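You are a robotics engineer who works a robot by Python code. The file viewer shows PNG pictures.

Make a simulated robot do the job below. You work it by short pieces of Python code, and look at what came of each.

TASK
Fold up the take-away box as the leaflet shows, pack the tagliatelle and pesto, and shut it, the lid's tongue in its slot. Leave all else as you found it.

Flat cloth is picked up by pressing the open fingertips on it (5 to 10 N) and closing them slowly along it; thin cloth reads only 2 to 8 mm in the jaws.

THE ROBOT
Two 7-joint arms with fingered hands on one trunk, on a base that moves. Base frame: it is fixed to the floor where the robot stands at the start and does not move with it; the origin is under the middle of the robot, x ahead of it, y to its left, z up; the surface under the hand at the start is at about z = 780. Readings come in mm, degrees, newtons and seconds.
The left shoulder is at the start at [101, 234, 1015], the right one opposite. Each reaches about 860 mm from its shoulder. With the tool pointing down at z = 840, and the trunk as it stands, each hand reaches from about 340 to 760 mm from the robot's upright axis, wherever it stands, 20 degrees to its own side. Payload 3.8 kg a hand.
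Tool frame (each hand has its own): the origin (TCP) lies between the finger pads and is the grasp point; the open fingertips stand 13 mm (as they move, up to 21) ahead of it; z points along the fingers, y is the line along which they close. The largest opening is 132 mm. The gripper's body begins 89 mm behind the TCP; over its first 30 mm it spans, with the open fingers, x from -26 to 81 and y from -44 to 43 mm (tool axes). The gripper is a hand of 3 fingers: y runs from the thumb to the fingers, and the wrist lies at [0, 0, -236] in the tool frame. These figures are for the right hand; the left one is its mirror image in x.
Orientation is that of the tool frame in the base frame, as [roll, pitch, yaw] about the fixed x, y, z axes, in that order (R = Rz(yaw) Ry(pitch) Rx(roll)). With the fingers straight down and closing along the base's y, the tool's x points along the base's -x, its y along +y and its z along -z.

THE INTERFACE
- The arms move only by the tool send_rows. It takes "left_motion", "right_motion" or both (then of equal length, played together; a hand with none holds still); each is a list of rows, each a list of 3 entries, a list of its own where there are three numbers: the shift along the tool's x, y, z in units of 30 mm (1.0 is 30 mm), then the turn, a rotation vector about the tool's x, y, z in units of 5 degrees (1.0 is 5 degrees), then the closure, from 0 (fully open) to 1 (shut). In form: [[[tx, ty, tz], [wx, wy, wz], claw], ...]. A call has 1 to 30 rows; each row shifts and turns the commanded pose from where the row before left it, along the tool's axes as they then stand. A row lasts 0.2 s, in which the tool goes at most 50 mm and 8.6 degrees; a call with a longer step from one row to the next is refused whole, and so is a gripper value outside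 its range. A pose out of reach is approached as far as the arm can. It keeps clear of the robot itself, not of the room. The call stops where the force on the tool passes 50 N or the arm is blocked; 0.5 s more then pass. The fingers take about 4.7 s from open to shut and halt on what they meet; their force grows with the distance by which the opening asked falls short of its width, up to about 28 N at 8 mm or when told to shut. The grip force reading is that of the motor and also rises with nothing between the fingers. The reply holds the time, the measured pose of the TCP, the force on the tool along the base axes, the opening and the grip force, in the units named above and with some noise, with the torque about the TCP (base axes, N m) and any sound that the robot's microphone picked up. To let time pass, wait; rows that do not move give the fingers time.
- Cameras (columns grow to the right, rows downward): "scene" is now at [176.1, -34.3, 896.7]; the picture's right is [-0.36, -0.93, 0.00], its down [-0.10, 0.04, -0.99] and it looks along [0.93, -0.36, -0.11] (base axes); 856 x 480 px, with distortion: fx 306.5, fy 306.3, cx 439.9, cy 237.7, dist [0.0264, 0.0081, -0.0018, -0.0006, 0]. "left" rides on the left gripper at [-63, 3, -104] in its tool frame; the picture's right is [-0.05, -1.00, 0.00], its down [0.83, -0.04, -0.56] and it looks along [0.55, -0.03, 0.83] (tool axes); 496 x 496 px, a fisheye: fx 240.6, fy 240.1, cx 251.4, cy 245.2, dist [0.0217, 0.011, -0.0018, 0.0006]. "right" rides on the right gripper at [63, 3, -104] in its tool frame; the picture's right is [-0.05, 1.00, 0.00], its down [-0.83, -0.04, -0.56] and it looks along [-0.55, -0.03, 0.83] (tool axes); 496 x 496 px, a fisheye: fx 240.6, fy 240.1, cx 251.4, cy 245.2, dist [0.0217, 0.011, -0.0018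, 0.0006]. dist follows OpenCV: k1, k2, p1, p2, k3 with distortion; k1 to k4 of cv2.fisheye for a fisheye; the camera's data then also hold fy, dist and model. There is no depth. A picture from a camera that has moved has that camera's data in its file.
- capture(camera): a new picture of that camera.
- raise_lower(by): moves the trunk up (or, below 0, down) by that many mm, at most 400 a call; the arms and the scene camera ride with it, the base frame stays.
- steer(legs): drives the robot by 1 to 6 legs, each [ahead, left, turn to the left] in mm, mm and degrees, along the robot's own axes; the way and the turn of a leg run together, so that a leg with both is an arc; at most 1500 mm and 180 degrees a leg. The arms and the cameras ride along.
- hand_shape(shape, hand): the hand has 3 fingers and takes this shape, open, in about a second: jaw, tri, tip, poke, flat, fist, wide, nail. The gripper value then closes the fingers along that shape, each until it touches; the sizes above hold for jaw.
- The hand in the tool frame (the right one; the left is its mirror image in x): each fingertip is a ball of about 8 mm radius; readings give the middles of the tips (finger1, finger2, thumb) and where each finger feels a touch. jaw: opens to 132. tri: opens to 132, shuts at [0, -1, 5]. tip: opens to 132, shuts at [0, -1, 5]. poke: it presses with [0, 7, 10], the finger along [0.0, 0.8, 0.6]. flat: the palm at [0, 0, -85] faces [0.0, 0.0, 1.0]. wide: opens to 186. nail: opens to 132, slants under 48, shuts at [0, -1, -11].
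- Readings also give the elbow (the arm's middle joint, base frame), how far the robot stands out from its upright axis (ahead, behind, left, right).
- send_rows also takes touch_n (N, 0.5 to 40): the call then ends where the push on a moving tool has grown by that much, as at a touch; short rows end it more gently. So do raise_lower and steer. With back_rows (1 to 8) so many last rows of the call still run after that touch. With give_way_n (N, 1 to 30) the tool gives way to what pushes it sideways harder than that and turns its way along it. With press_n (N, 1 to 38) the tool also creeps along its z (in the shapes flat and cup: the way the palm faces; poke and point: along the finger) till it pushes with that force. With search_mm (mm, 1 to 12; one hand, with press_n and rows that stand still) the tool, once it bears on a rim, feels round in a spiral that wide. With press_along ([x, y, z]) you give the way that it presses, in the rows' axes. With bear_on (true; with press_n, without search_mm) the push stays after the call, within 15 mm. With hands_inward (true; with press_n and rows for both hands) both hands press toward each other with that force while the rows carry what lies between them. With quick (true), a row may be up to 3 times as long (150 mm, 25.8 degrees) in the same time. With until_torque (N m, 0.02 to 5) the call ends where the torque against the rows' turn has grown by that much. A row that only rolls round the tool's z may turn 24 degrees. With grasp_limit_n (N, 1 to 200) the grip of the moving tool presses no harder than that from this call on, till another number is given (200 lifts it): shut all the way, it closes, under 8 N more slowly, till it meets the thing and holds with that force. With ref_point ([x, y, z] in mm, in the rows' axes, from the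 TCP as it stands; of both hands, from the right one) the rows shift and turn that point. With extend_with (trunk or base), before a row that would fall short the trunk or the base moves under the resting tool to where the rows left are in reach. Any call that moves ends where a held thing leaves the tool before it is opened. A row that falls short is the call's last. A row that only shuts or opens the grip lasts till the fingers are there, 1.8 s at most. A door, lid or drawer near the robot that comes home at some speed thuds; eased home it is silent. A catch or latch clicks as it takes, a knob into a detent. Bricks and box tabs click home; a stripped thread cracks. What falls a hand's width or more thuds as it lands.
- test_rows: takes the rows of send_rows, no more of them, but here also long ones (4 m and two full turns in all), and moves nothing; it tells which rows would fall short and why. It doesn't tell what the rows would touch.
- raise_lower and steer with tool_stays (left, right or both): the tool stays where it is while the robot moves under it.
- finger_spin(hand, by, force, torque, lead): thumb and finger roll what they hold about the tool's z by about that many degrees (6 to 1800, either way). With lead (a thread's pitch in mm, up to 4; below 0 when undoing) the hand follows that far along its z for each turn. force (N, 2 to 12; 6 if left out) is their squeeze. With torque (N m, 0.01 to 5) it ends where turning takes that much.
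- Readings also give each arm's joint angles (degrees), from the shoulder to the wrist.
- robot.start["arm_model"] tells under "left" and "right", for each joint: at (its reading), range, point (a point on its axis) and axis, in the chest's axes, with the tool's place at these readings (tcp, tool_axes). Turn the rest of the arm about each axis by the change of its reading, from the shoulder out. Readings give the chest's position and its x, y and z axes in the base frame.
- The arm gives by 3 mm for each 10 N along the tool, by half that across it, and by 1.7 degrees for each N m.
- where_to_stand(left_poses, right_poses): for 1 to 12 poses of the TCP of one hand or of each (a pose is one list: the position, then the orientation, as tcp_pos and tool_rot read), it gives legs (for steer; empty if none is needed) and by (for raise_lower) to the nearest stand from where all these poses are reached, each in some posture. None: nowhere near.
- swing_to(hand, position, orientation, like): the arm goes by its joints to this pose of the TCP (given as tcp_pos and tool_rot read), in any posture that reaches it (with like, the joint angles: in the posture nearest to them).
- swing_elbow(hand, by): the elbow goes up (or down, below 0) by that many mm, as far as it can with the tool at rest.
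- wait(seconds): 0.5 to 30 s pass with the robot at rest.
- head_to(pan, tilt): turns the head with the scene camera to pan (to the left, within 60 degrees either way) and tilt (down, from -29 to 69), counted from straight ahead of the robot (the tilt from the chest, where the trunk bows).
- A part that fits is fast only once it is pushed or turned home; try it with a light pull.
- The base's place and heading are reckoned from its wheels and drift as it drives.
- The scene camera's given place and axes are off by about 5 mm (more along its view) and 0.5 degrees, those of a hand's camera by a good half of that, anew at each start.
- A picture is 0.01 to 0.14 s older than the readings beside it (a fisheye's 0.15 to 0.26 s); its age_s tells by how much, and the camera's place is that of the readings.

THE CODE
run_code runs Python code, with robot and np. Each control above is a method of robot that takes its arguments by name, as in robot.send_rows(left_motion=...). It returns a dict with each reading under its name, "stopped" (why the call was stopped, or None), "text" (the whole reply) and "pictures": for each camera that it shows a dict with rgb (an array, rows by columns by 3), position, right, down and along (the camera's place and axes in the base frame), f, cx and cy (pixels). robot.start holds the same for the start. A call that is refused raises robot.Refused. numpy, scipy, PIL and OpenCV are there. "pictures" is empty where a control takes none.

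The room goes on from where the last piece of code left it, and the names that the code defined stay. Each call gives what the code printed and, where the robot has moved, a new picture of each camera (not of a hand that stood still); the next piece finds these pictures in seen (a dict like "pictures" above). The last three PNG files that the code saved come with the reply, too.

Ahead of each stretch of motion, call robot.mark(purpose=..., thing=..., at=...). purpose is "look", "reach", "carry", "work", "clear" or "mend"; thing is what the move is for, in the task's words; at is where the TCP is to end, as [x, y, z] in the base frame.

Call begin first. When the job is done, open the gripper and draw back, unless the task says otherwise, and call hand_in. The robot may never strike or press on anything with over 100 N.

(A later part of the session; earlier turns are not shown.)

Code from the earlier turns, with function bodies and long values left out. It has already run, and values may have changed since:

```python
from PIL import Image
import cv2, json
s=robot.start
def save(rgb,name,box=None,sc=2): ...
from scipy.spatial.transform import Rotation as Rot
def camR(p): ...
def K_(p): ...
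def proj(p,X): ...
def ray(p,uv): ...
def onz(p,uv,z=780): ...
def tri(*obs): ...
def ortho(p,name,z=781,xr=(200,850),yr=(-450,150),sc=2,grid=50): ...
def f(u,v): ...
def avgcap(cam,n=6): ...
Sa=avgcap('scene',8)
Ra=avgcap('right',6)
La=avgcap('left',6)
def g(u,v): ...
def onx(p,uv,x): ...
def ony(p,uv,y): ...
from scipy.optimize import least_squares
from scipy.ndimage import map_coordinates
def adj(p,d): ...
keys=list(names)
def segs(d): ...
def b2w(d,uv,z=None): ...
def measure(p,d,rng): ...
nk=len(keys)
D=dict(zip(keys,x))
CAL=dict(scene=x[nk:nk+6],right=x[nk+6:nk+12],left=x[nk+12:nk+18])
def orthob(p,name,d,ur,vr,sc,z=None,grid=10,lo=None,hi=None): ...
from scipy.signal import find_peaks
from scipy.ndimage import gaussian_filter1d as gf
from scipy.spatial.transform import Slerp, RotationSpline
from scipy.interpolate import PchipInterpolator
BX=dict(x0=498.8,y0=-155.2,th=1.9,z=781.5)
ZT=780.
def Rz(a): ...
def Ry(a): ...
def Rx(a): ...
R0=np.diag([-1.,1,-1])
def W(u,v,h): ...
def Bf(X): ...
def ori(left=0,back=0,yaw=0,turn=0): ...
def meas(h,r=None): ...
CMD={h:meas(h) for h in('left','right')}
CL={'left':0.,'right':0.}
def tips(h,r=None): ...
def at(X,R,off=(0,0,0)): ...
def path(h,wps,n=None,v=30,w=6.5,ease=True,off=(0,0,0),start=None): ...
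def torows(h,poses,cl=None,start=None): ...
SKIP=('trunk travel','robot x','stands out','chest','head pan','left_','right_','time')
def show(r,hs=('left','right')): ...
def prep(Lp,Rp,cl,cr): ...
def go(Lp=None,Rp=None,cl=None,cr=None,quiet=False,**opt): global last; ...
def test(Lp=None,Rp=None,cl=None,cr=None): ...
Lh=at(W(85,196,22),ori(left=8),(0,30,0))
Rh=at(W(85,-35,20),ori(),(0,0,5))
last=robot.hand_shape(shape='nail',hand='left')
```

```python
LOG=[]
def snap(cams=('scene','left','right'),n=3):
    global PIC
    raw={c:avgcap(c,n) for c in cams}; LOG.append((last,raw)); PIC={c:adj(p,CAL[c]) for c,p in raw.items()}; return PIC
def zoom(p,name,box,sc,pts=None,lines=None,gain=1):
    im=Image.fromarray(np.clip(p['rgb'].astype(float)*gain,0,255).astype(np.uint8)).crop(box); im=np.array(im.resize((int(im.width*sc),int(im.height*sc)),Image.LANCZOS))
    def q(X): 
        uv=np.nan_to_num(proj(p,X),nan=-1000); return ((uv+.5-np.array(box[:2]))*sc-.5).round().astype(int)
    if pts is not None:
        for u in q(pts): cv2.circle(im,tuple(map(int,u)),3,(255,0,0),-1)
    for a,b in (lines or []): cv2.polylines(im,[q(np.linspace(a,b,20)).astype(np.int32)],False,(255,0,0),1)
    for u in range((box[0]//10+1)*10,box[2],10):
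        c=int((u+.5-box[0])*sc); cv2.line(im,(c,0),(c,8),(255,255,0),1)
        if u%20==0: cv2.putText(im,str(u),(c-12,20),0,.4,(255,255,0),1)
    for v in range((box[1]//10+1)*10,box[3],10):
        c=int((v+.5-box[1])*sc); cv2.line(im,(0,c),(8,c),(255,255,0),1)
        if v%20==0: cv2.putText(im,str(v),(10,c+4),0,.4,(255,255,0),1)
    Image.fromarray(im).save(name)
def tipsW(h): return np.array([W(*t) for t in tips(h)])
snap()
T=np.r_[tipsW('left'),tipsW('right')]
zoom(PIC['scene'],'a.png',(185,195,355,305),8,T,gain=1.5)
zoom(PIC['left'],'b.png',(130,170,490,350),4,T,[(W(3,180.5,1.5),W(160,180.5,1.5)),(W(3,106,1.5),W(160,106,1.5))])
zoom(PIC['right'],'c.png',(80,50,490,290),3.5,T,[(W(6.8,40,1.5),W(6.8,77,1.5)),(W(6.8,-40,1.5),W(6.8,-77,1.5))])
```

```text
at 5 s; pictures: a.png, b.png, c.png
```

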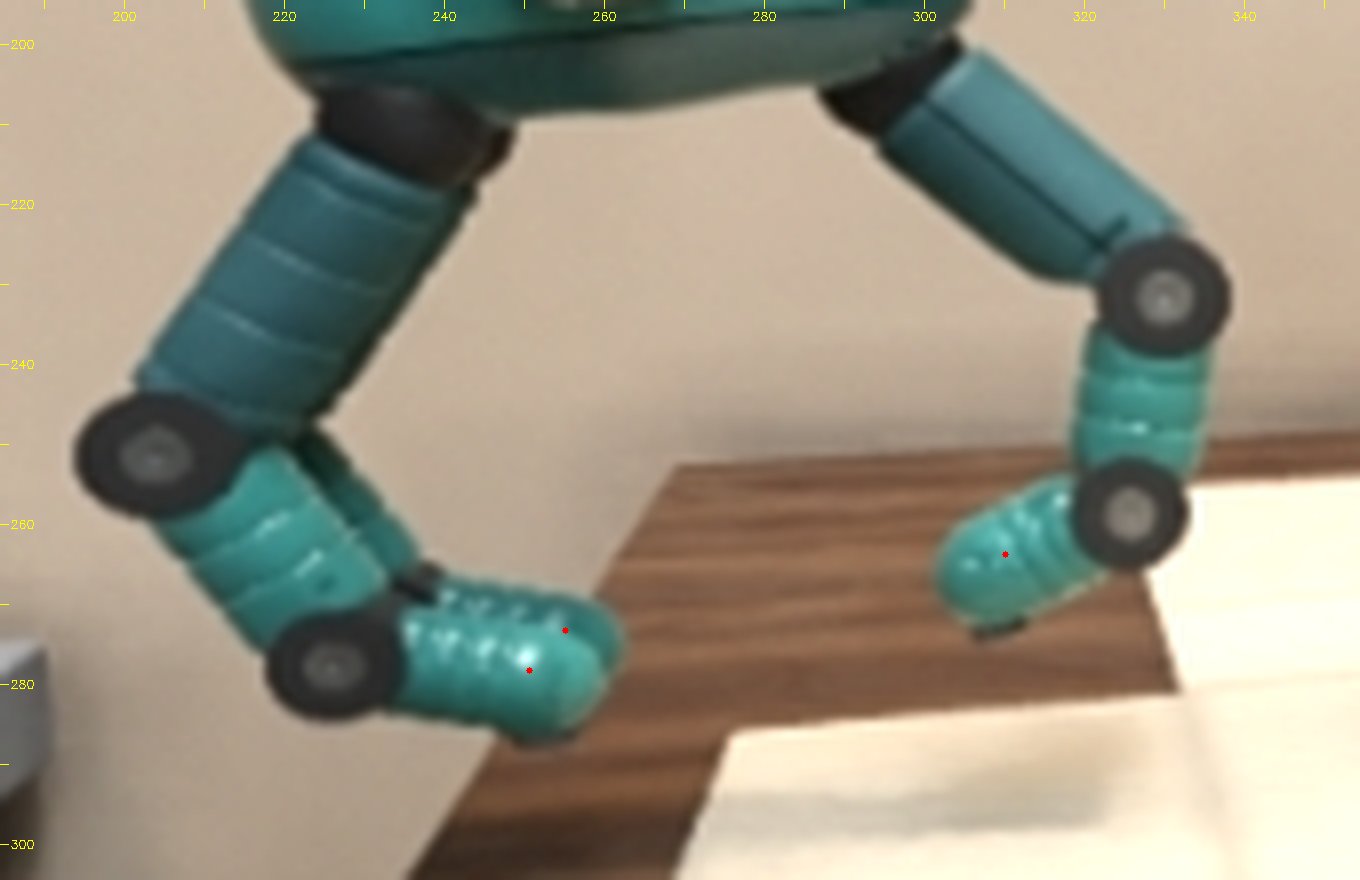

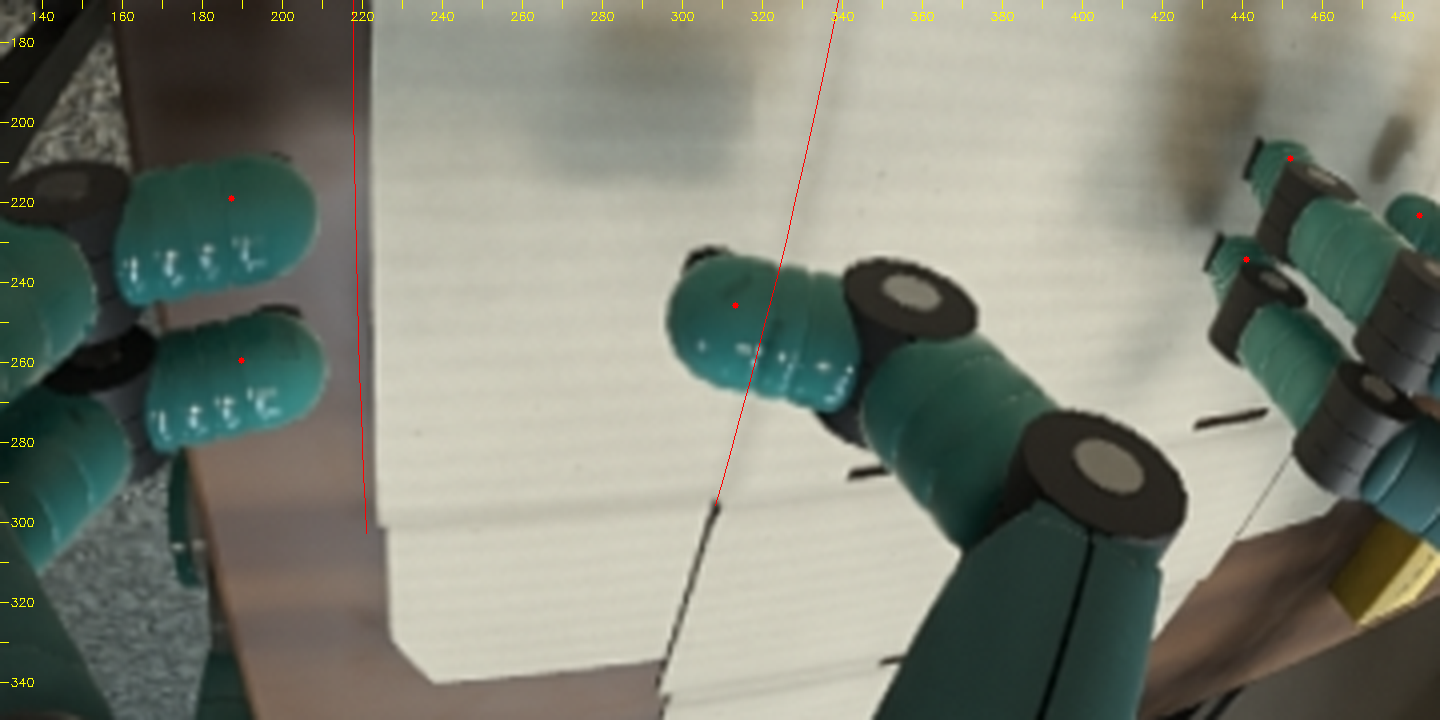

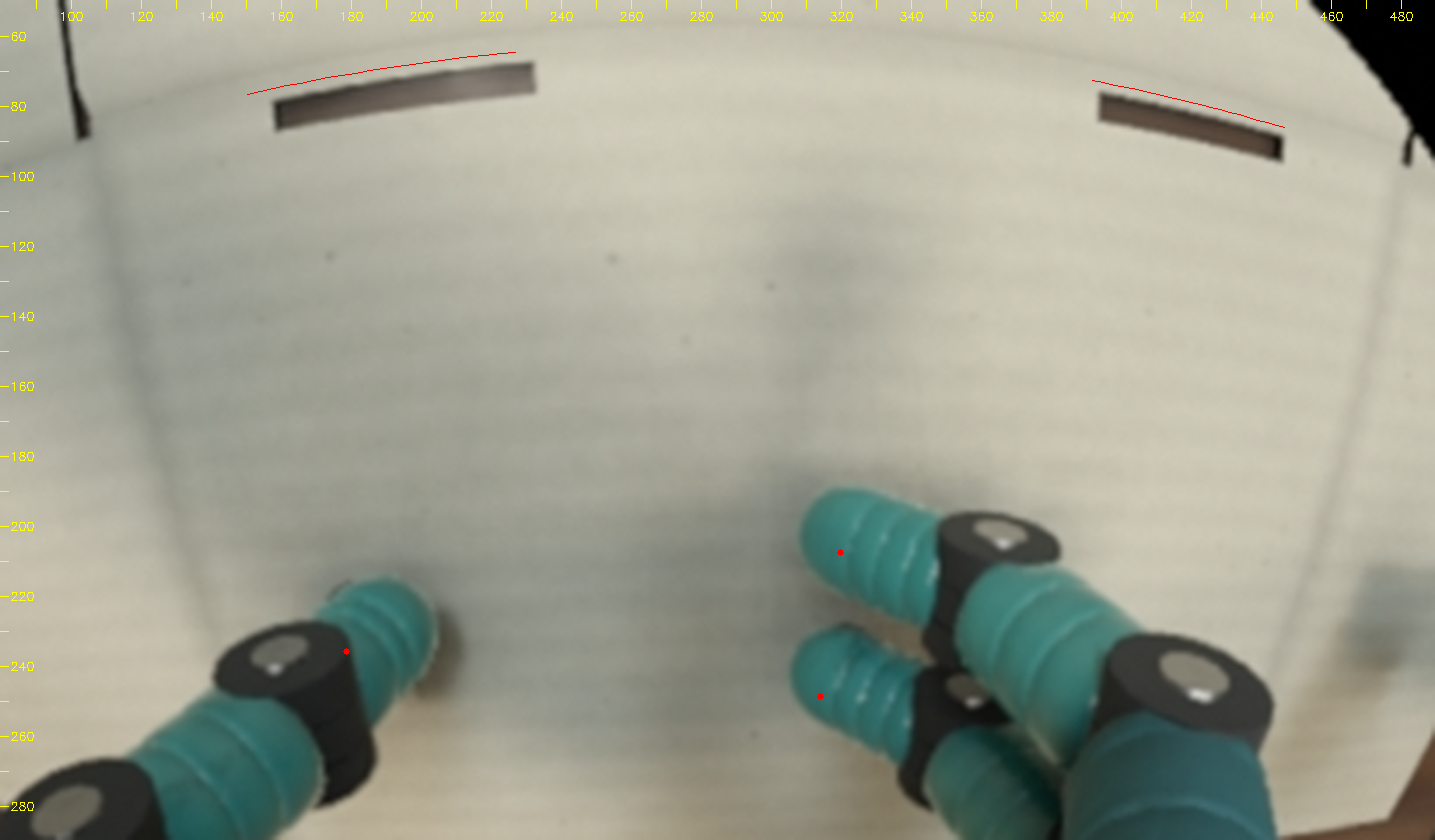

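```python
Rh=at(W(85,-35,14),ori(),(0,0,5))
robot.mark(purpose='work',thing='take-away box: hold the floor down',at=(Rh[0]-[0,0,5]).tolist())
go(None,path('right',[Rh],n=2)+[Rh]*4,press_n=14,bear_on=True); print(last['right_fingertips'])
snap();
```

```text
t 6.3 stopped: None
  > left_mean force: [-0.18, 0.03, -0.01]
  > right_mean force: [-0.38, -0.94, 16.06]
  > right_still pressing with: 14
  > right_touch: [[14.4, 33.8, 13.6], [-7.9, 35.1, 14.2], [3.0, -38.7, 14.1]]
  > right joints allow a turn about the tool's z of: [210.0, -130.0]
  left tcp [ 83.5 165.   28.6] err [-1.5 -1.3  2.4] [-0.1 -0.  -0.1] F [-0.4, 0.0, 0.1] M [-0.02, -0.05, 0.0] open 41.3 gf 0.0
     tips [[95.3, 196.0, 35.6], [71.4, 197.0, 35.1], [83.8, 135.8, 44.9]] q [115.9, 42.0, -68.0, 80.0, -88.0, 88.4, -24.5]
  right tcp [ 86.1 -31.5  18. ] err [0. 0. 0.] [0. 0. 0.] F [0.1, -1.8, 15.5] M [0.18, 0.17, 0.02] open 51.1 gf 0.1
     tips [[73.7, 2.7, 13.7], [97.7, 2.1, 13.6], [85.8, -67.4, 13.5]] q [104.5, 59.2, -58.4, 88.1, 85.9, -97.7, -40.3]
[[12.4, 34.2, 4.4], [-11.6, 33.5, 4.7], [0.4, -36.0, 4.3]]
at 6 s; pictures: scene, right
```

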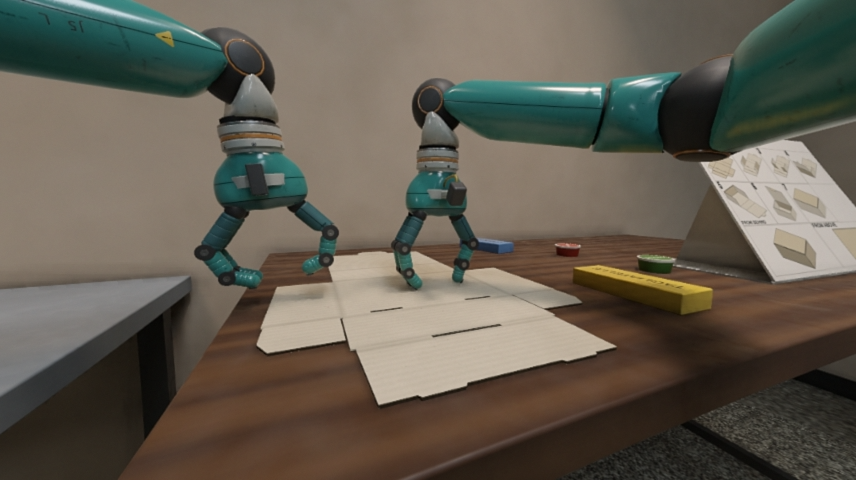

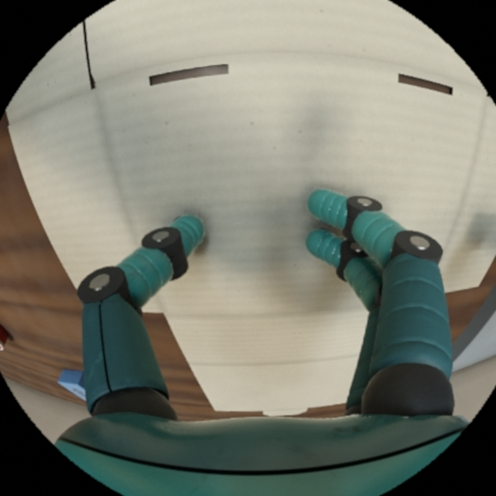

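```python
obs=[('scene',Sa),('right',Ra),('left',La)]+[(c,LOG[i][1][c]) for i in (0,1) for c in('scene','right','left')]
ci={'scene':0,'right':1,'left':2}
x=np.r_[[D[k] for k in keys],CAL['scene'],CAL['right']*.5,CAL['left']]; x[keys.index('z')]=783.5
x00=np.r_[[D[k] for k in keys],np.zeros(18)]; x00[keys.index('z')]=784
sig=np.r_[[1 if k=='z' else (0.01 if k=='ue' else 20) for k in keys],[4,4,7,.4,.4,.4],[2,2,3,.25,.25,.25],[2,2,3,.25,.25,.25]]
r0=LOG[0][0]
def tw(h,r): p,R=meas(h,r); return p+np.array(r[h+'_fingertips'])@R.T
tipobs=[('left',LOG[0][1]['left'],tw('left',r0),[(194,222.5),(197,261),(311.5,249)]),('right',LOG[0][1]['right'],tw('right',r0),[(323,203.5),(319,242.5),(188.5,230)])]
for rng in (7,4,2,2):
    d=dict(zip(keys,x)); cal=lambda x,c:x[nk+6*ci[c]:nk+6*ci[c]+6]
    M=[measure(adj(p,cal(x,c)),d,rng) for c,p in obs]
    def res(x):
        d=dict(zip(keys,x)); sg=segs(d); r=[]
        for (c,p),m in zip(obs,M):
            if not m: continue
            q=np.array([np.array(sg[k][0])*(1-t)+np.array(sg[k][1])*t for k,t,_,_ in m])
            uv=proj(adj(p,cal(x,c)),b2w(d,q)); r.append(((uv-np.array([a[2] for a in m]))*np.array([a[3] for a in m])).sum(1)/0.8)
        for c,p,X,uv in tipobs: r.append((proj(adj(p,cal(x,c)),X)-np.array(uv)).ravel()/1.5)
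        r.append((proj(adj(LOG[0][1]['right'],cal(x,'right')),b2w(d,np.array([(9,-77),(9,-40),(9,40),(9,77)])))-np.array([(157.8,82.7),(232.5,71.7),(393.6,80.2),(446.2,92.3)])).ravel()/.7)
        return np.r_[np.concatenate(r),(x-x00)/sig]
    o=least_squares(res,x,loss='soft_l1'); x=o.x; print([len(m) for m in M],np.std(o.fun))
D=dict(zip(keys,x)); print({k:round(float(v),1) for k,v in D.items()}); print(x[nk:].reshape(3,6)); print(o.fun[-len(x)-20:-len(x)])
CAL={c:cal(x,c) for c in ci}
```

```text
[179, 147, 60, 158, 64, 55, 156, 60, 56] 0.6121070817026478
[181, 147, 60, 159, 64, 56, 160, 61, 58] 0.5655773809981932
[181, 147, 60, 159, 64, 55, 159, 61, 57] 0.5136192193751804
[181, 147, 60, 159, 64, 55, 159, 61, 57] 0.5131152407707126
{'x0': 498.9, 'y0': -157.1, 'th': 1.9, 'z': 784.5, 'wo': 183.3, 'ub': 163.9, 'we': 181.5, 'ue': -53.9, 'wf': 109.5, 'wi0': 104.9, 'wi1': 102.2, 'ui': -153.3, 'ut': -156.2, 'wl': 107.7, 'ul': 411.0, 'utg': 441.2, 's0': 3.0, 's1': 7.0, 't0': -82.0, 't1': -78.0, 'ts': 36.0, 'sa': 40.0, 'sb': 76.0}
[[ 0.35 -7.5  -8.71 -0.33  0.04 -0.37]
 [-4.16  2.98  2.24  0.07 -0.14 -0.05]
 [-2.82 -0.56 -9.77 -0.3   0.52  0.34]]
[ 1.02 -0.06  0.12 -0.33  1.85 -1.23  0.73 -0.37 -0.39  0.02  0.48 -0.18  0.07 -1.66  0.36 -1.03 -3.14 -1.1  -2.11 -0.43]
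at 6 s; pictures: none, as the robot has not moved
```

```python
def adj(p,d):
    q=dict(p); R=camR(p); U,_,Vt=np.linalg.svd(R); R=U@Vt
    q['position']=p['position']+R@d[:3]; R2=R@Rot.from_rotvec(np.radians(d[3:6])).as_matrix()
    q['right'],q['down'],q['along']=R2.T
    if len(d)>6: q['f']=p['f']*(1+d[6]/100); q['fy']=p['fy']*(1+d[6]/100); q['cx']=p['cx']+d[7]; q['cy']=p['cy']+d[8]
    return q
no=len(obs)
x=np.r_[[D[k] for k in keys],np.concatenate([np.r_[CAL[c][:6],0,0,0] for c in ci]),np.zeros(6*no)]
x00=np.r_[[D[k] for k in keys],np.zeros(27+6*no)]; x00[keys.index('z')]=784
sig=np.r_[[1 if k=='z' else (0.01 if k=='ue' else 20) for k in keys],[4,4,7,.4,.4,.4,1,1.5,1.5],[2,2,3,.25,.25,.25,1,1.5,1.5]*2,[.7,.7,.7,.1,.1,.1]*no]
cal=lambda x,c:x[nk+9*ci[c]:nk+9*ci[c]+9]
def cam_i(x,i): return adj(obs[i][1],cal(x,obs[i][0])+np.r_[x[nk+27+6*i:nk+33+6*i],0,0,0])
for rng in (3,2):
    d=dict(zip(keys,x)); M=[measure(cam_i(x,i),d,rng) for i in range(no)]
    def res(x):
        d=dict(zip(keys,x)); sg=segs(d); r=[]; A=np.array([g[0] for g in sg]);B_=np.array([g[1] for g in sg])
        for i,m in enumerate(M):
            k=np.array([a[0] for a in m]);t=np.array([a[1] for a in m])[:,None]
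            uv=proj(cam_i(x,i),b2w(d,A[k]*(1-t)+B_[k]*t)); r.append(((uv-np.array([a[2] for a in m]))*np.array([a[3] for a in m])).sum(1)/0.6)
        for i,(c,p,X,uv) in zip((5,4),tipobs): r.append((proj(cam_i(x,i),X)-np.array(uv)).ravel()/1.5)
        r.append((proj(cam_i(x,4),b2w(d,np.array([(9,-77),(9,-40),(9,40),(9,77)])))-np.array([(157.8,82.7),(232.5,71.7),(393.6,80.2),(446.2,92.3)])).ravel()/1.5)
        return np.r_[np.concatenate(r),(x-x00)/sig]
    o=least_squares(res,x,loss='soft_l1',max_nfev=25); x=o.x; print([len(m) for m in M],np.std(o.fun))
D=dict(zip(keys,x)); print({k:round(float(v),1) for k,v in D.items()}); print(x[nk:nk+27].reshape(3,9)); print(x[nk+27:].reshape(-1,6)); print(o.fun[-len(x)-20:-len(x)])
CAL={c:cal(x,c) for c in ci}
```

```text
[181, 147, 60, 159, 64, 56, 160, 61, 57] 0.43515303821796597
[181, 146, 61, 160, 64, 55, 158, 62, 54] 0.30621748009204663
{'x0': 499.6, 'y0': -156.3, 'th': 1.8, 'z': 784.1, 'wo': 181.9, 'ub': 163.2, 'we': 180.0, 'ue': -53.9, 'wf': 108.4, 'wi0': 103.8, 'wi1': 101.2, 'ui': -152.2, 'ut': -155.1, 'wl': 106.8, 'ul': 404.6, 'utg': 436.3, 's0': 3.0, 's1': 7.0, 't0': -82.0, 't1': -78.0, 'ts': 36.0, 'sa': 40.0, 'sb': 76.0}
[[-0.31 -6.6  -6.29 -0.26 -0.06 -0.32  0.26 -0.51 -0.46]
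 [-2.56  2.97  2.39  0.21 -0.16  0.03  0.76  0.24 -0.71]
 [-1.03 -1.   -8.89 -0.09  0.16  0.08 -0.1  -0.24 -0.92]]
[[ 0.02 -0.05 -0.04 -0.01 -0.   -0.01]
 [ 0.77  0.35  0.12 -0.04  0.08  0.04]
 [ 0.93  0.04  0.07 -0.    0.03  0.06]
 [ 0.01 -0.02 -0.02 -0.01  0.   -0.01]
 [-0.98 -0.04 -0.28  0.14 -0.07  0.01]
 [-0.48  0.07  0.29  0.   -0.04 -0.02]
 [-0.05 -0.04  0.01 -0.   -0.    0.  ]
 [-0.15 -0.06  0.26 -0.02 -0.03 -0.06]
 [-0.3  -0.23 -0.7  -0.02  0.03 -0.02]]
[-0.01  0.12 -0.81 -0.03  1.55 -0.57  0.64 -0.31 -0.38  0.28 -0.12  0.18  0.33 -0.31  0.58 -0.   -0.85 -0.32 -0.22 -0.2 ]
at 6 s; pictures: none, as the robot has not moved
```

```python
BX.update(x0=501.9,y0=-156.2,th=1.85,z=784.1); ZT=782.4
NF=(0,30.2,-11.1)
CMD['left']=(CMD['left'][0],CMD['left'][1])
a=at(W(85,196,11.5),ori(left=3.5),NF)
robot.mark(purpose='reach',thing='take-away box: left side wall',at=at(W(85,186,9.5),ori(left=3.5),NF)[0].tolist())
go(path('left',[a],n=4))
a=CMD['left']; b=(a[0]+W(0,186-tips('left')[:2,1].mean(),0)-W(0,0,0),a[1])
go([a]*3+path('left',[b],n=7,ease=False)+[b]*2,press_n=3)
snap(); 
zoom(PIC['scene'],'a.png',(200,250,320,340),10,gain=1.5)
zoom(PIC['left'],'b.png',(130,170,370,330),5)
```

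```text
t 8.3 stopped: None
  > right_still pressing with: 14
  > right_touch: [[14.1, 33.9, 14.0], [-9.0, 35.3, 14.0], [3.4, -38.8, 13.6]]
  > left joints allow a turn about the tool's z of: [140.0, -190.0]
  left tcp [ 84.2 164.4   3.2] err [-0.8 -0.8  0.9] [-0.1 -0.  -0. ] F [-0.4, -0.2, 0.0] M [0.01, 0.04, -0.01] open 41.3 gf 0.1
     tips [[95.9, 194.7, 12.6], [72.0, 195.7, 12.2], [84.4, 134.0, 17.1]] q [116.2, 38.3, -70.9, 76.5, -90.3, 89.4, -24.7]
  right tcp [ 83.1 -30.4  15.3] err [-0.  -0.1 -0.3] [ 0.1 -0.1 -0.1] F [-0.9, -1.7, 14.4] M [0.18, 0.06, 0.0] open 52.5 gf 0.0
     tips [[70.7, 3.8, 11.0], [95.3, 4.5, 9.9], [82.7, -66.4, 10.7]] q [104.4, 59.3, -58.3, 88.2, 86.0, -97.5, -40.4]
t 11.2 stopped: None
  > left_mean force: [-0.18, 3.83, 2.77]
  > left_touch: [[-10.7, 25.7, -4.0], [12.0, 25.5, -4.9], -]
  > right_mean force: [0.36, -1.27, 13.57]
  > right_still pressing with: 14
  > right_touch: [[14.1, 35.5, 13.6], [-9.5, 34.7, 14.3], [3.3, -40.1, 13.4]]
  > left joints allow a turn about the tool's z of: [140.0, -190.0]
  left tcp [ 84.1 155.4  -4. ] err [0. 0. 0.] [0. 0. 0.] F [-0.5, 3.7, 3.1] M [0.07, 0.0, 0.02] open 43.3 gf 0.1
     tips [[95.5, 187.3, 5.1], [72.4, 186.9, 5.3], [84.4, 124.9, 9.8]] q [116.2, 36.8, -71.3, 75.1, -90.9, 89.0, -24.5]
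  right tcp [ 83.1 -30.8  15.5] err [ 0.1 -0.5 -0.1] [-0.   0.  -0.1] F [0.7, -1.1, 12.9] M [0.21, 0.09, 0.06] open 52.9 gf 0.1
     tips [[70.8, 3.4, 11.2], [95.4, 4.0, 10.0], [82.5, -66.7, 11.1]] q [104.4, 59.3, -58.3, 88.1, 86.0, -97.6, -40.4]
at 11 s; pictures: scene, left, a.png, b.png
```

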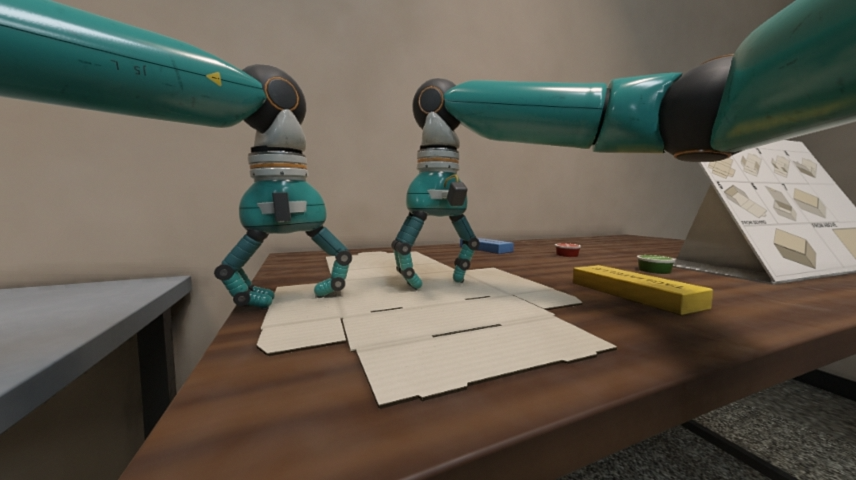

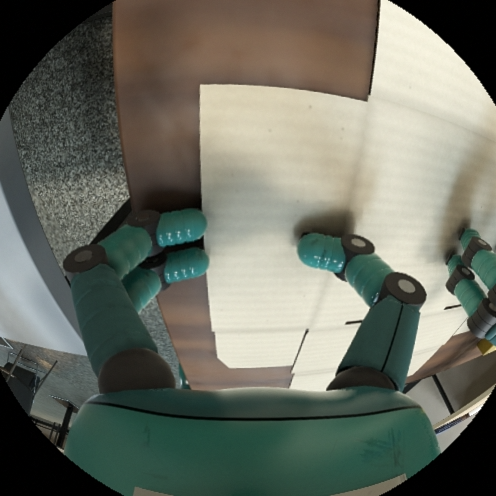

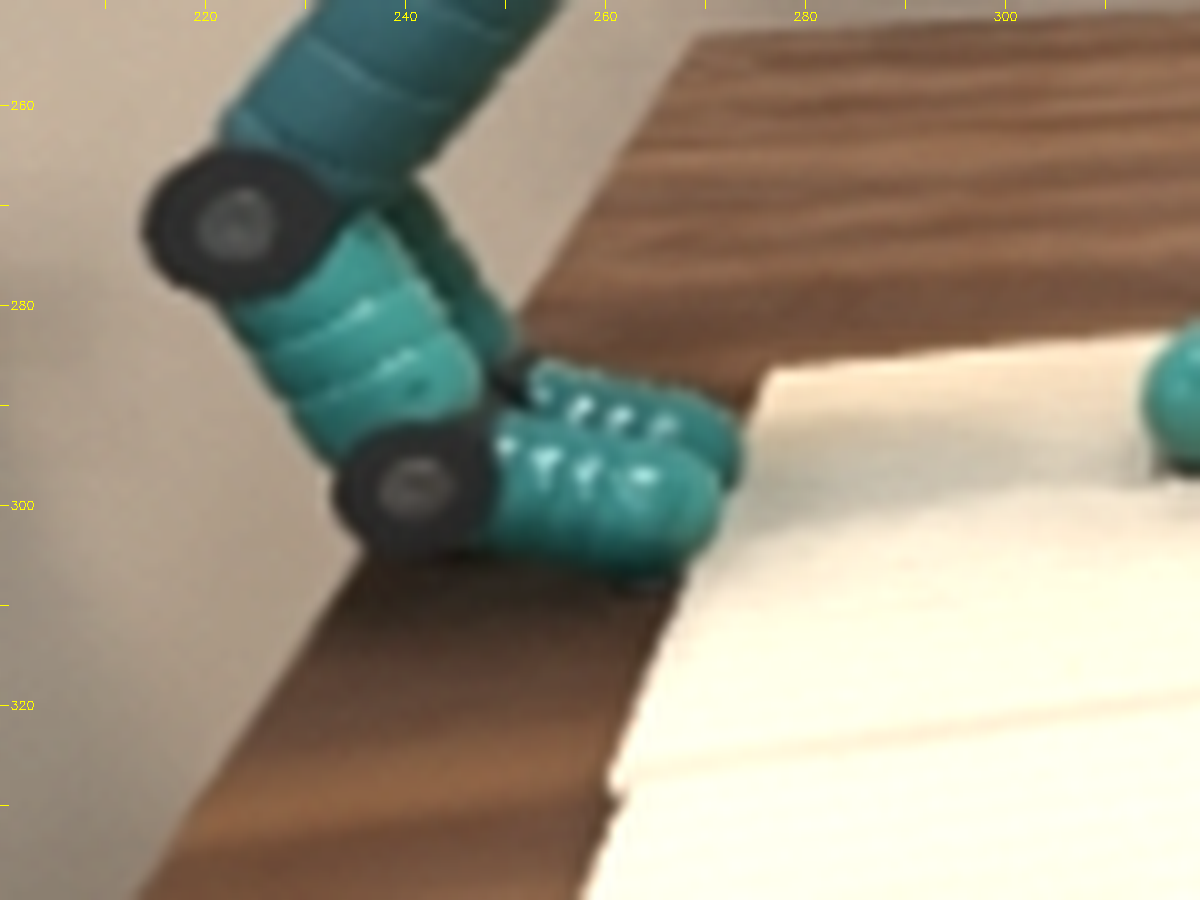

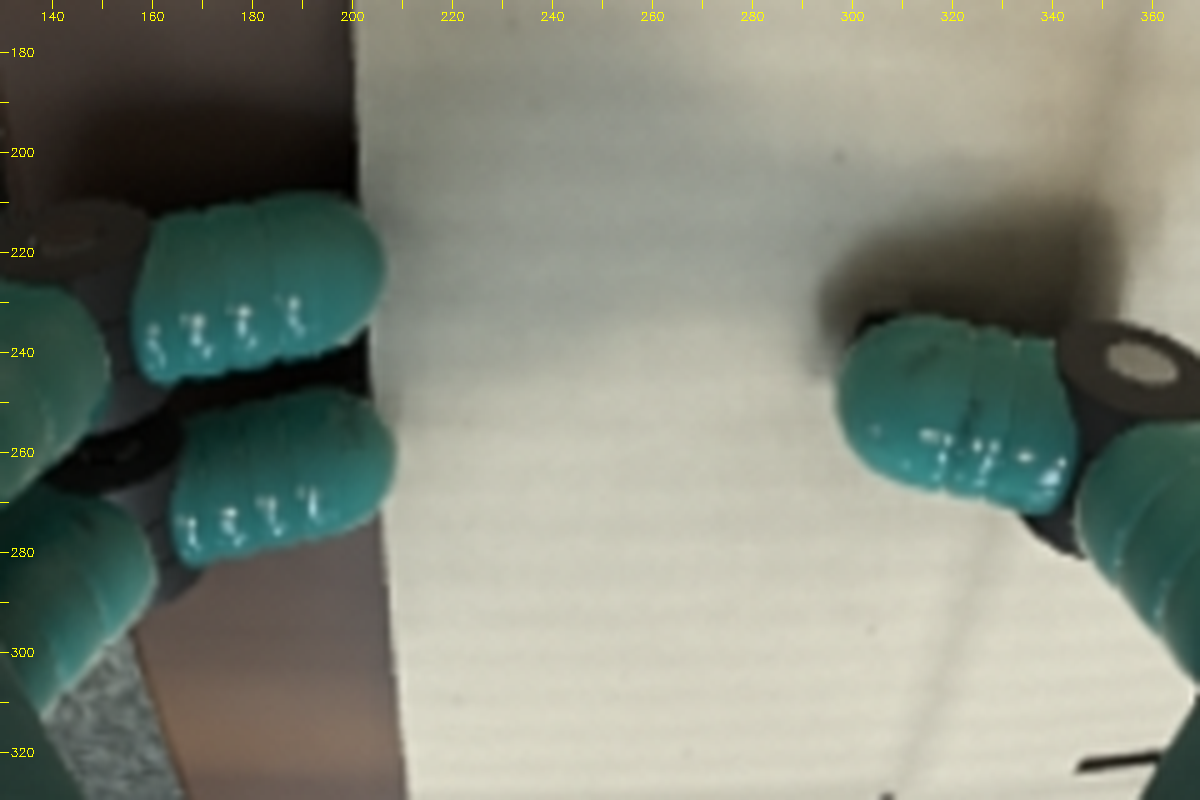

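```python
def dW(du,dv,dh): return Rz(BX['th'])@np.array([du,dv,dh],float)
A0=CMD['left']
def arcL(t,r=74.2): return (A0[0]+dW(0,r*np.cos(np.radians(t))-75.1,r*np.sin(np.radians(t))+0.5),A0[1])
robot.mark(purpose='work',thing='take-away box: fold up the left side wall',at=arcL(30)[0].tolist())
go([arcL(t) for t in (1,3,6,10,14,18,22,26,30)])
snap(); 
zoom(PIC['scene'],'a.png',(200,220,380,370),7,gain=1.3)
```

```text
t 13.5 stopped: None
  > right_still pressing with: 14
  > right_touch: [[13.0, 36.3, 14.4], [-9.7, 35.5, 14.7], [2.8, -39.9, 13.7]]
  > left joints allow a turn about the tool's z of: [140.0, -190.0]
  left tcp [ 84.3 142.9  33.2] err [ 0.2 -1.7 -0.4] [-0.2 -0.  -0.1] F [0.7, 0.5, 0.2] M [0.0, 0.02, 0.02] open 42.0 gf 0.0
     tips [[95.4, 172.9, 42.5], [72.6, 172.0, 41.6], [84.5, 112.5, 47.1]] q [119.7, 35.5, -69.9, 73.0, -88.9, 92.0, -24.4]
  right tcp [ 83.1 -30.8  15.4] err [ 0.1 -0.5 -0.2] [0.2 0.1 0. ] F [-0.5, -0.5, 12.9] M [0.26, 0.11, 0.04] open 53.7 gf 0.0
     tips [[71.1, 3.7, 10.7], [95.0, 3.1, 10.9], [82.6, -66.7, 10.9]] q [104.4, 59.3, -58.3, 88.0, 86.1, -97.6, -40.5]
at 13 s; pictures: scene, left, a.png
```

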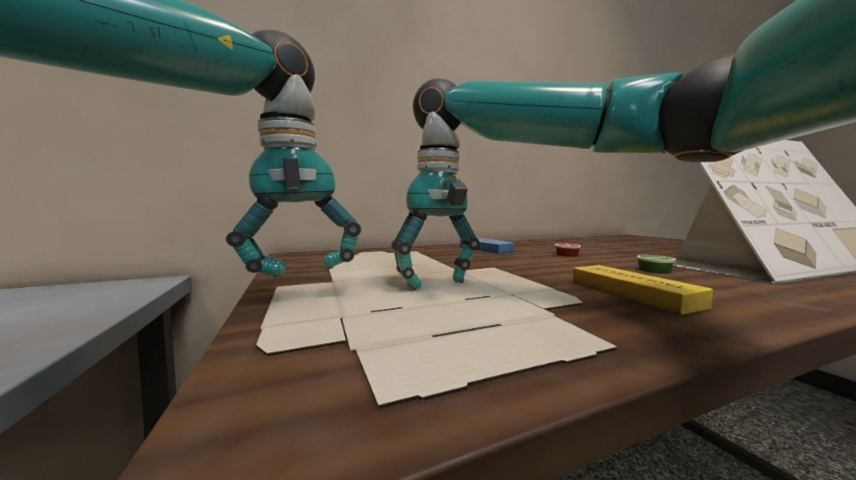

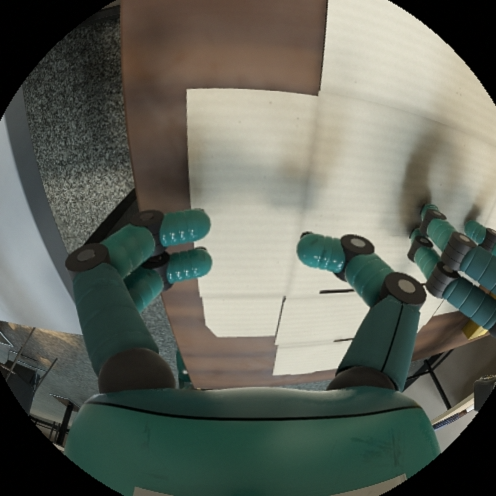

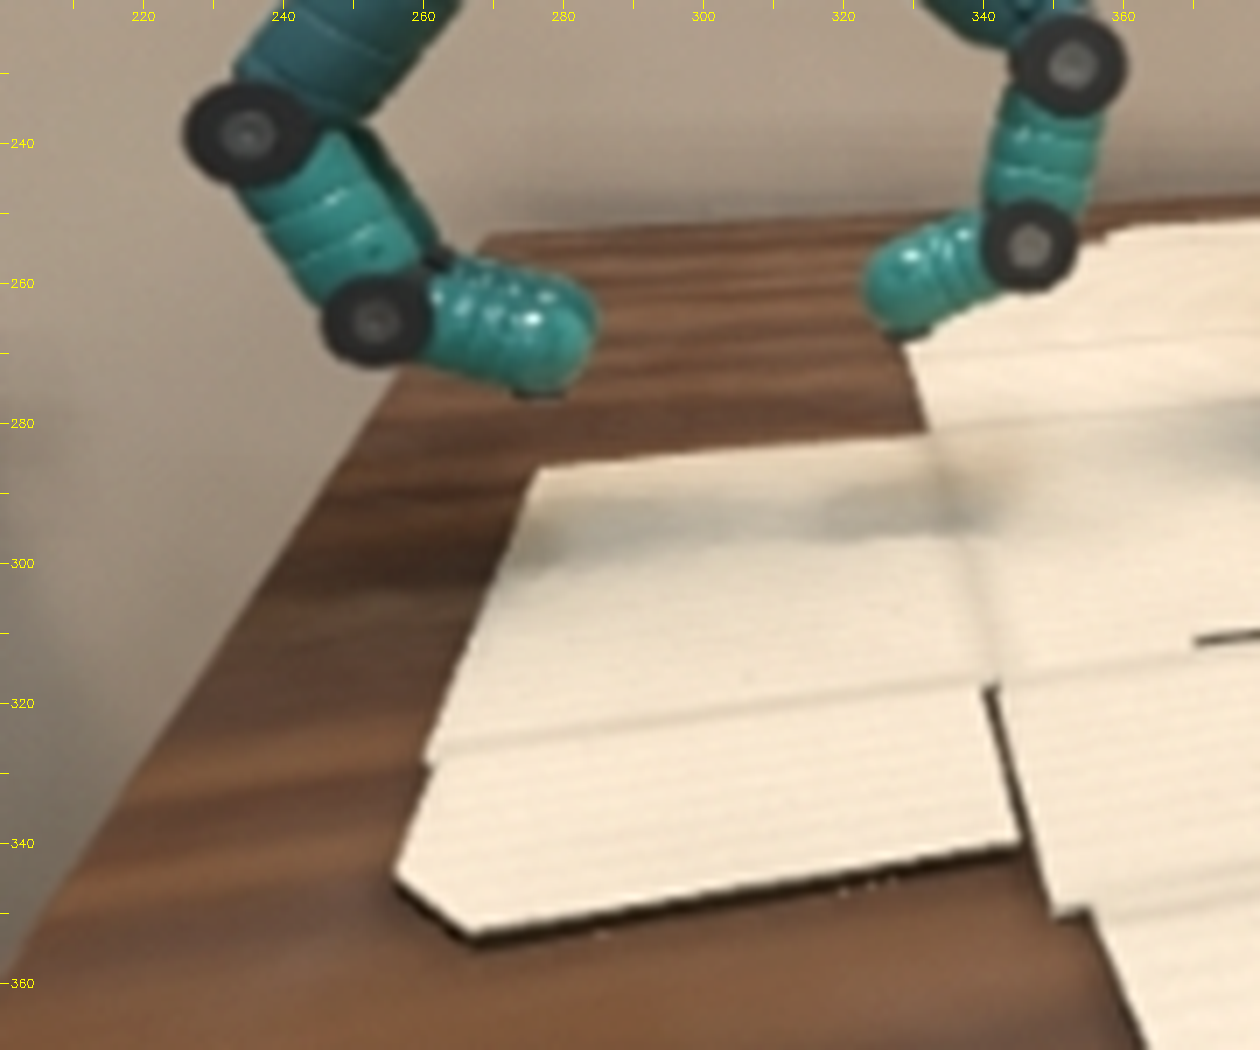

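```python
for i in range(len(LOG)):
    p=adj(LOG[i][1]['scene'],CAL['scene']); gr=p['rgb'].astype(float).mean(2)
    out=[]
    for (u,v) in ((-56,165),(-56,118),(-154.5,20)):
        hs=np.arange(-4,7,.1); pr=0
        for dv in range(-4,5): 
            uv=proj(p,np.array([W(u,v+dv,h) for h in hs])); pr=pr+map_coordinates(gr,[uv[:,1],uv[:,0]],order=3)/9
        mid=(pr.max()+pr.min())/2; k=np.argmin(pr); out.append(round(float(hs[k+np.argmax(pr[k:]>mid)]),1))
    print(i,out)
print(np.c_[hs,pr][::3].T.round(1))
p=adj(LOG[0][1]['scene'],CAL['scene'])
def onu(p,uv,u):
    c=Bf(p['position']); v=ray(p,uv)@Rz(BX['th']); return c+v*(u-c[0])/v[0]
def onv(p,uv,vv):
    c=Bf(p['position']); v=ray(p,uv)@Rz(BX['th']); return c+v*(vv-c[1])/v[1]
def onh(p,uv,h):
    c=Bf(p['position']); v=ray(p,uv)@Rz(BX['th']); return c+v*(h-c[2])/v[2]
print(onu(p,(203.5,251),58),onu(p,(225.7,277.5),60),onu(p,(252.5,280),70), onu(p,(330,231.5),71),onu(p,(325.7,258.7),73),onu(p,(308.5,266),83))
zoom(p,'a.png',(380,200,490,295),12,gain=1.5)
```

```text
0 [1.6, 1.7, 1.8]
1 [1.6, 1.6, 1.7]
2 [1.6, 1.6, 1.7]
3 [1.7, 1.8, 1.9]
[[ -4.   -3.7  -3.4  -3.1  -2.8  -2.5  -2.2  -1.9  -1.6  -1.3  -1.   -0.7  -0.4  -0.1   0.2   0.5   0.8   1.1   1.4   1.7   2.    2.3   2.6   2.9   3.2   3.5
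    3.8   4.1   4.4   4.7   5.    5.3   5.6   5.9   6.2   6.5   6.8]
 [ 54.1  53.3  52.7  52.3  51.9  51.6  51.4  51.1  50.4  48.2  44.   38.5  33.1  28.8  25.9  25.1  29.   40.6  61.8  92.1 126.5 156.8 176.2 183.9 184.3 182.3
  180.4 179.4 179.  179.1 179.4 179.8 180.2 180.7 181.1 181.5 181.8]]
[ 58.   234.28  70.42] [ 60.   217.94  40.74] [ 70.   195.71  33.47] [ 71.   112.51  85.85] [ 73.   118.46  52.17] [ 83.   138.16  42.58]
at 13 s; pictures: a.png
```

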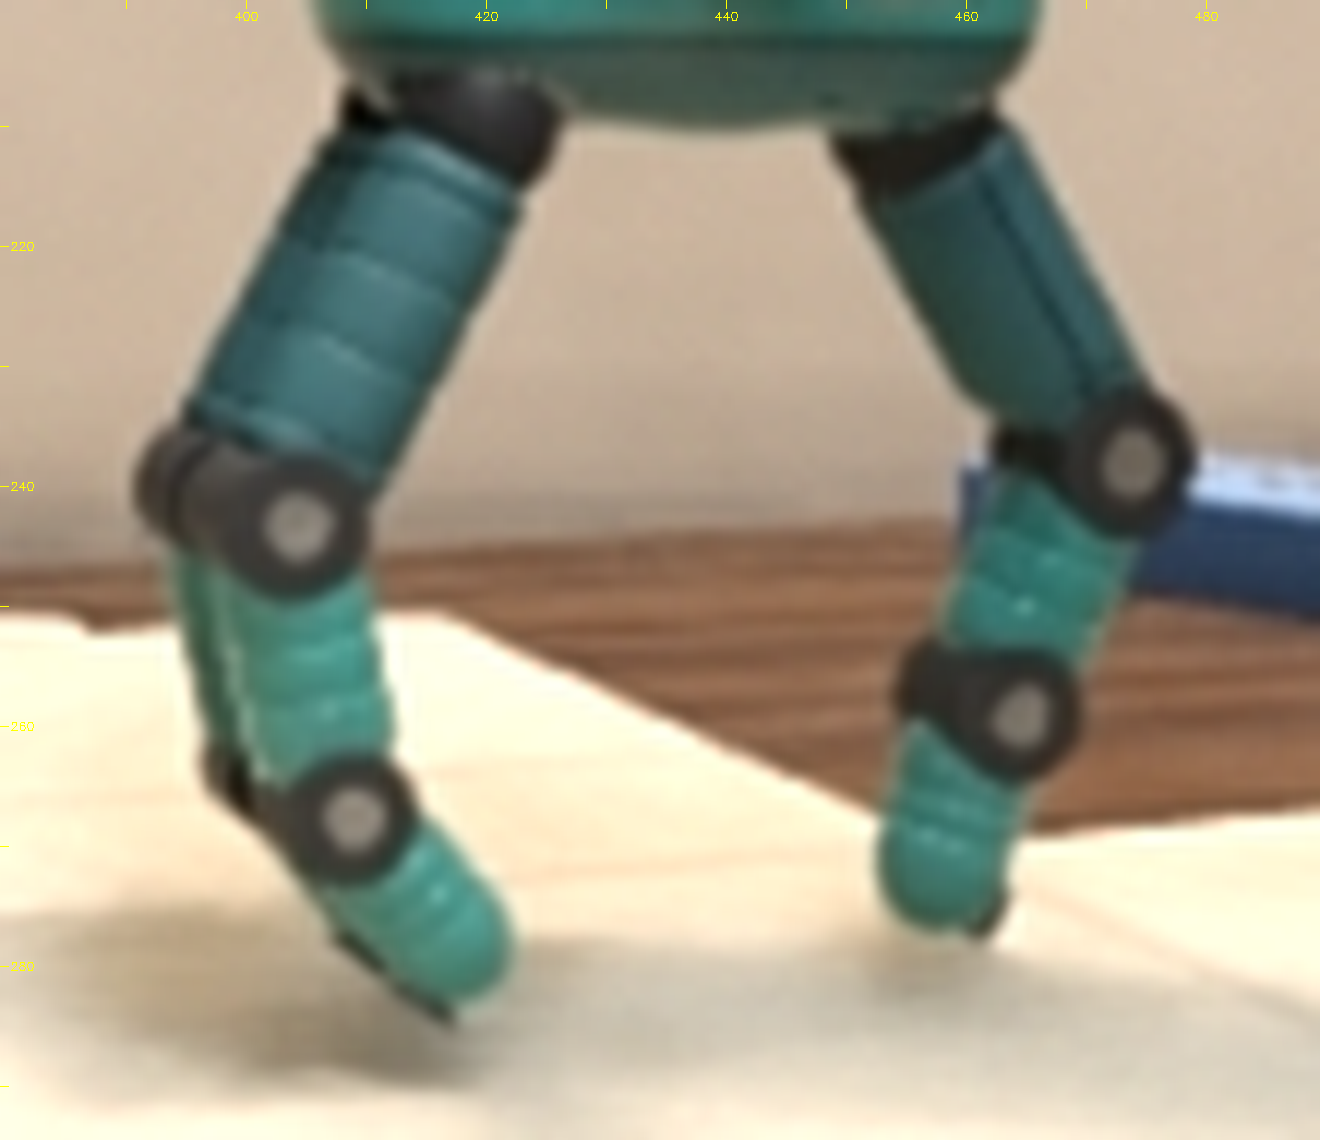

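```python
R17=ori(left=17)
a=at(W(85,194,8),R17,NF)
robot.mark(purpose='mend',thing='take-away box: catch the left side wall edge again',at=at(W(85,186,4.5),R17,NF)[0].tolist())
go(None,[CMD['right']]*3,press_n=24,bear_on=True,quiet=True)
CMD['left']=meas('left')
go(path('left',[at(W(85,192,20),ori(left=14),NF),a],n=6,off=NF),quiet=True)
go([CMD['left']]*5,press_n=4,press_along=(R17.T@[0,0,-1]).tolist()); print(last['left_fingertips'])
a=CMD['left']; b=(a[0]+dW(0,184.5-tips('left')[:2,1].mean(),0),a[1])
go(path('left',[b],n=5,ease=False)+[b]*3); print(last['left_fingertips'])
snap(); 
zoom(PIC['scene'],'a.png',(200,250,320,340),10,gain=1.5)
zoom(PIC['left'],'b.png',(130,170,370,330),5)
```

```text
t 17.8 stopped: None
  > left_mean force: [0.08, 0.6, 2.34]
  > left_touch: [[-11.8, 30.9, -3.5], [11.3, 31.3, -4.0], -]
  > right_mean force: [-0.85, -2.11, 23.25]
  > right_still pressing with: 24
  > right_touch: [[13.8, 35.9, 14.2], -, [2.9, -40.0, 14.1]]
  > left joints allow a turn about the tool's z of: [140.0, -200.0]
  left tcp [ 86.9 163.9   3.4] err [0. 0. 0.] [0. 0. 0.] F [0.5, -0.2, 4.7] M [0.11, 0.0, 0.01] open 42.3 gf 0.1
     tips [[98.0, 195.2, 5.6], [75.2, 194.2, 5.0], [87.3, 137.4, 23.9]] q [109.7, 44.7, -64.8, 82.1, -87.9, 80.6, -27.7]
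  right tcp [ 83.2 -30.6  15.4] err [-0.  -0.4  0.1] [ 0.3  0.  -0.1] F [-1.0, -2.3, 24.9] M [0.15, 0.27, 0.05] open 53.1 gf 0.0
     tips [[71.1, 3.9, 10.7], [94.5, 3.2, 10.4], [82.6, -66.5, 10.9]] q [104.4, 59.2, -58.3, 87.9, 85.8, -97.6, -40.5]
[[-11.1, 29.4, -11.1], [11.7, 28.6, -10.2], [-0.3, -31.2, -12.0]]
t 19.9 stopped: None
  > left_mean force: [0.06, 4.69, 6.83]
  > left_touch: [[-10.5, 31.5, -3.2], [11.8, 31.1, -3.1], -]
  > right_mean force: [-0.55, -0.56, 23.49]
  > right_still pressing with: 24
  > right_touch: [[13.6, 34.5, 14.9], [-6.8, 34.8, 15.6], [4.5, -37.6, 14.3]]
  > left joints allow a turn about the tool's z of: [140.0, -200.0]
  left tcp [ 85.2 155.7   3.6] err [-1.8  2.1  0.2] [ 0.2 -0.1  0. ] F [-1.1, 5.1, 7.0] M [0.25, -0.02, 0.05] open 42.5 gf 0.0
     tips [[97.3, 187.0, 4.2], [73.2, 188.5, 4.6], [85.5, 129.2, 24.0]] q [110.3, 43.5, -65.1, 81.2, -88.3, 80.7, -27.0]
  right tcp [ 82.1 -31.7  15.7] err [-1.  -1.5  0.4] [ 0.6 -0.1  0. ] F [-0.4, -1.0, 23.6] M [0.23, 0.27, 0.02] open 49.5 gf 0.0
     tips [[69.9, 2.5, 10.1], [93.4, 2.5, 10.1], [82.6, -64.4, 11.6]] q [104.3, 59.2, -58.1, 88.0, 86.0, -97.4, -40.5]
[[-12.2, 29.8, -9.4], [11.9, 31.1, -10.3], [-0.3, -31.2, -12.0]]
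at 20 s; pictures: scene, right, left, a.png, b.png
```

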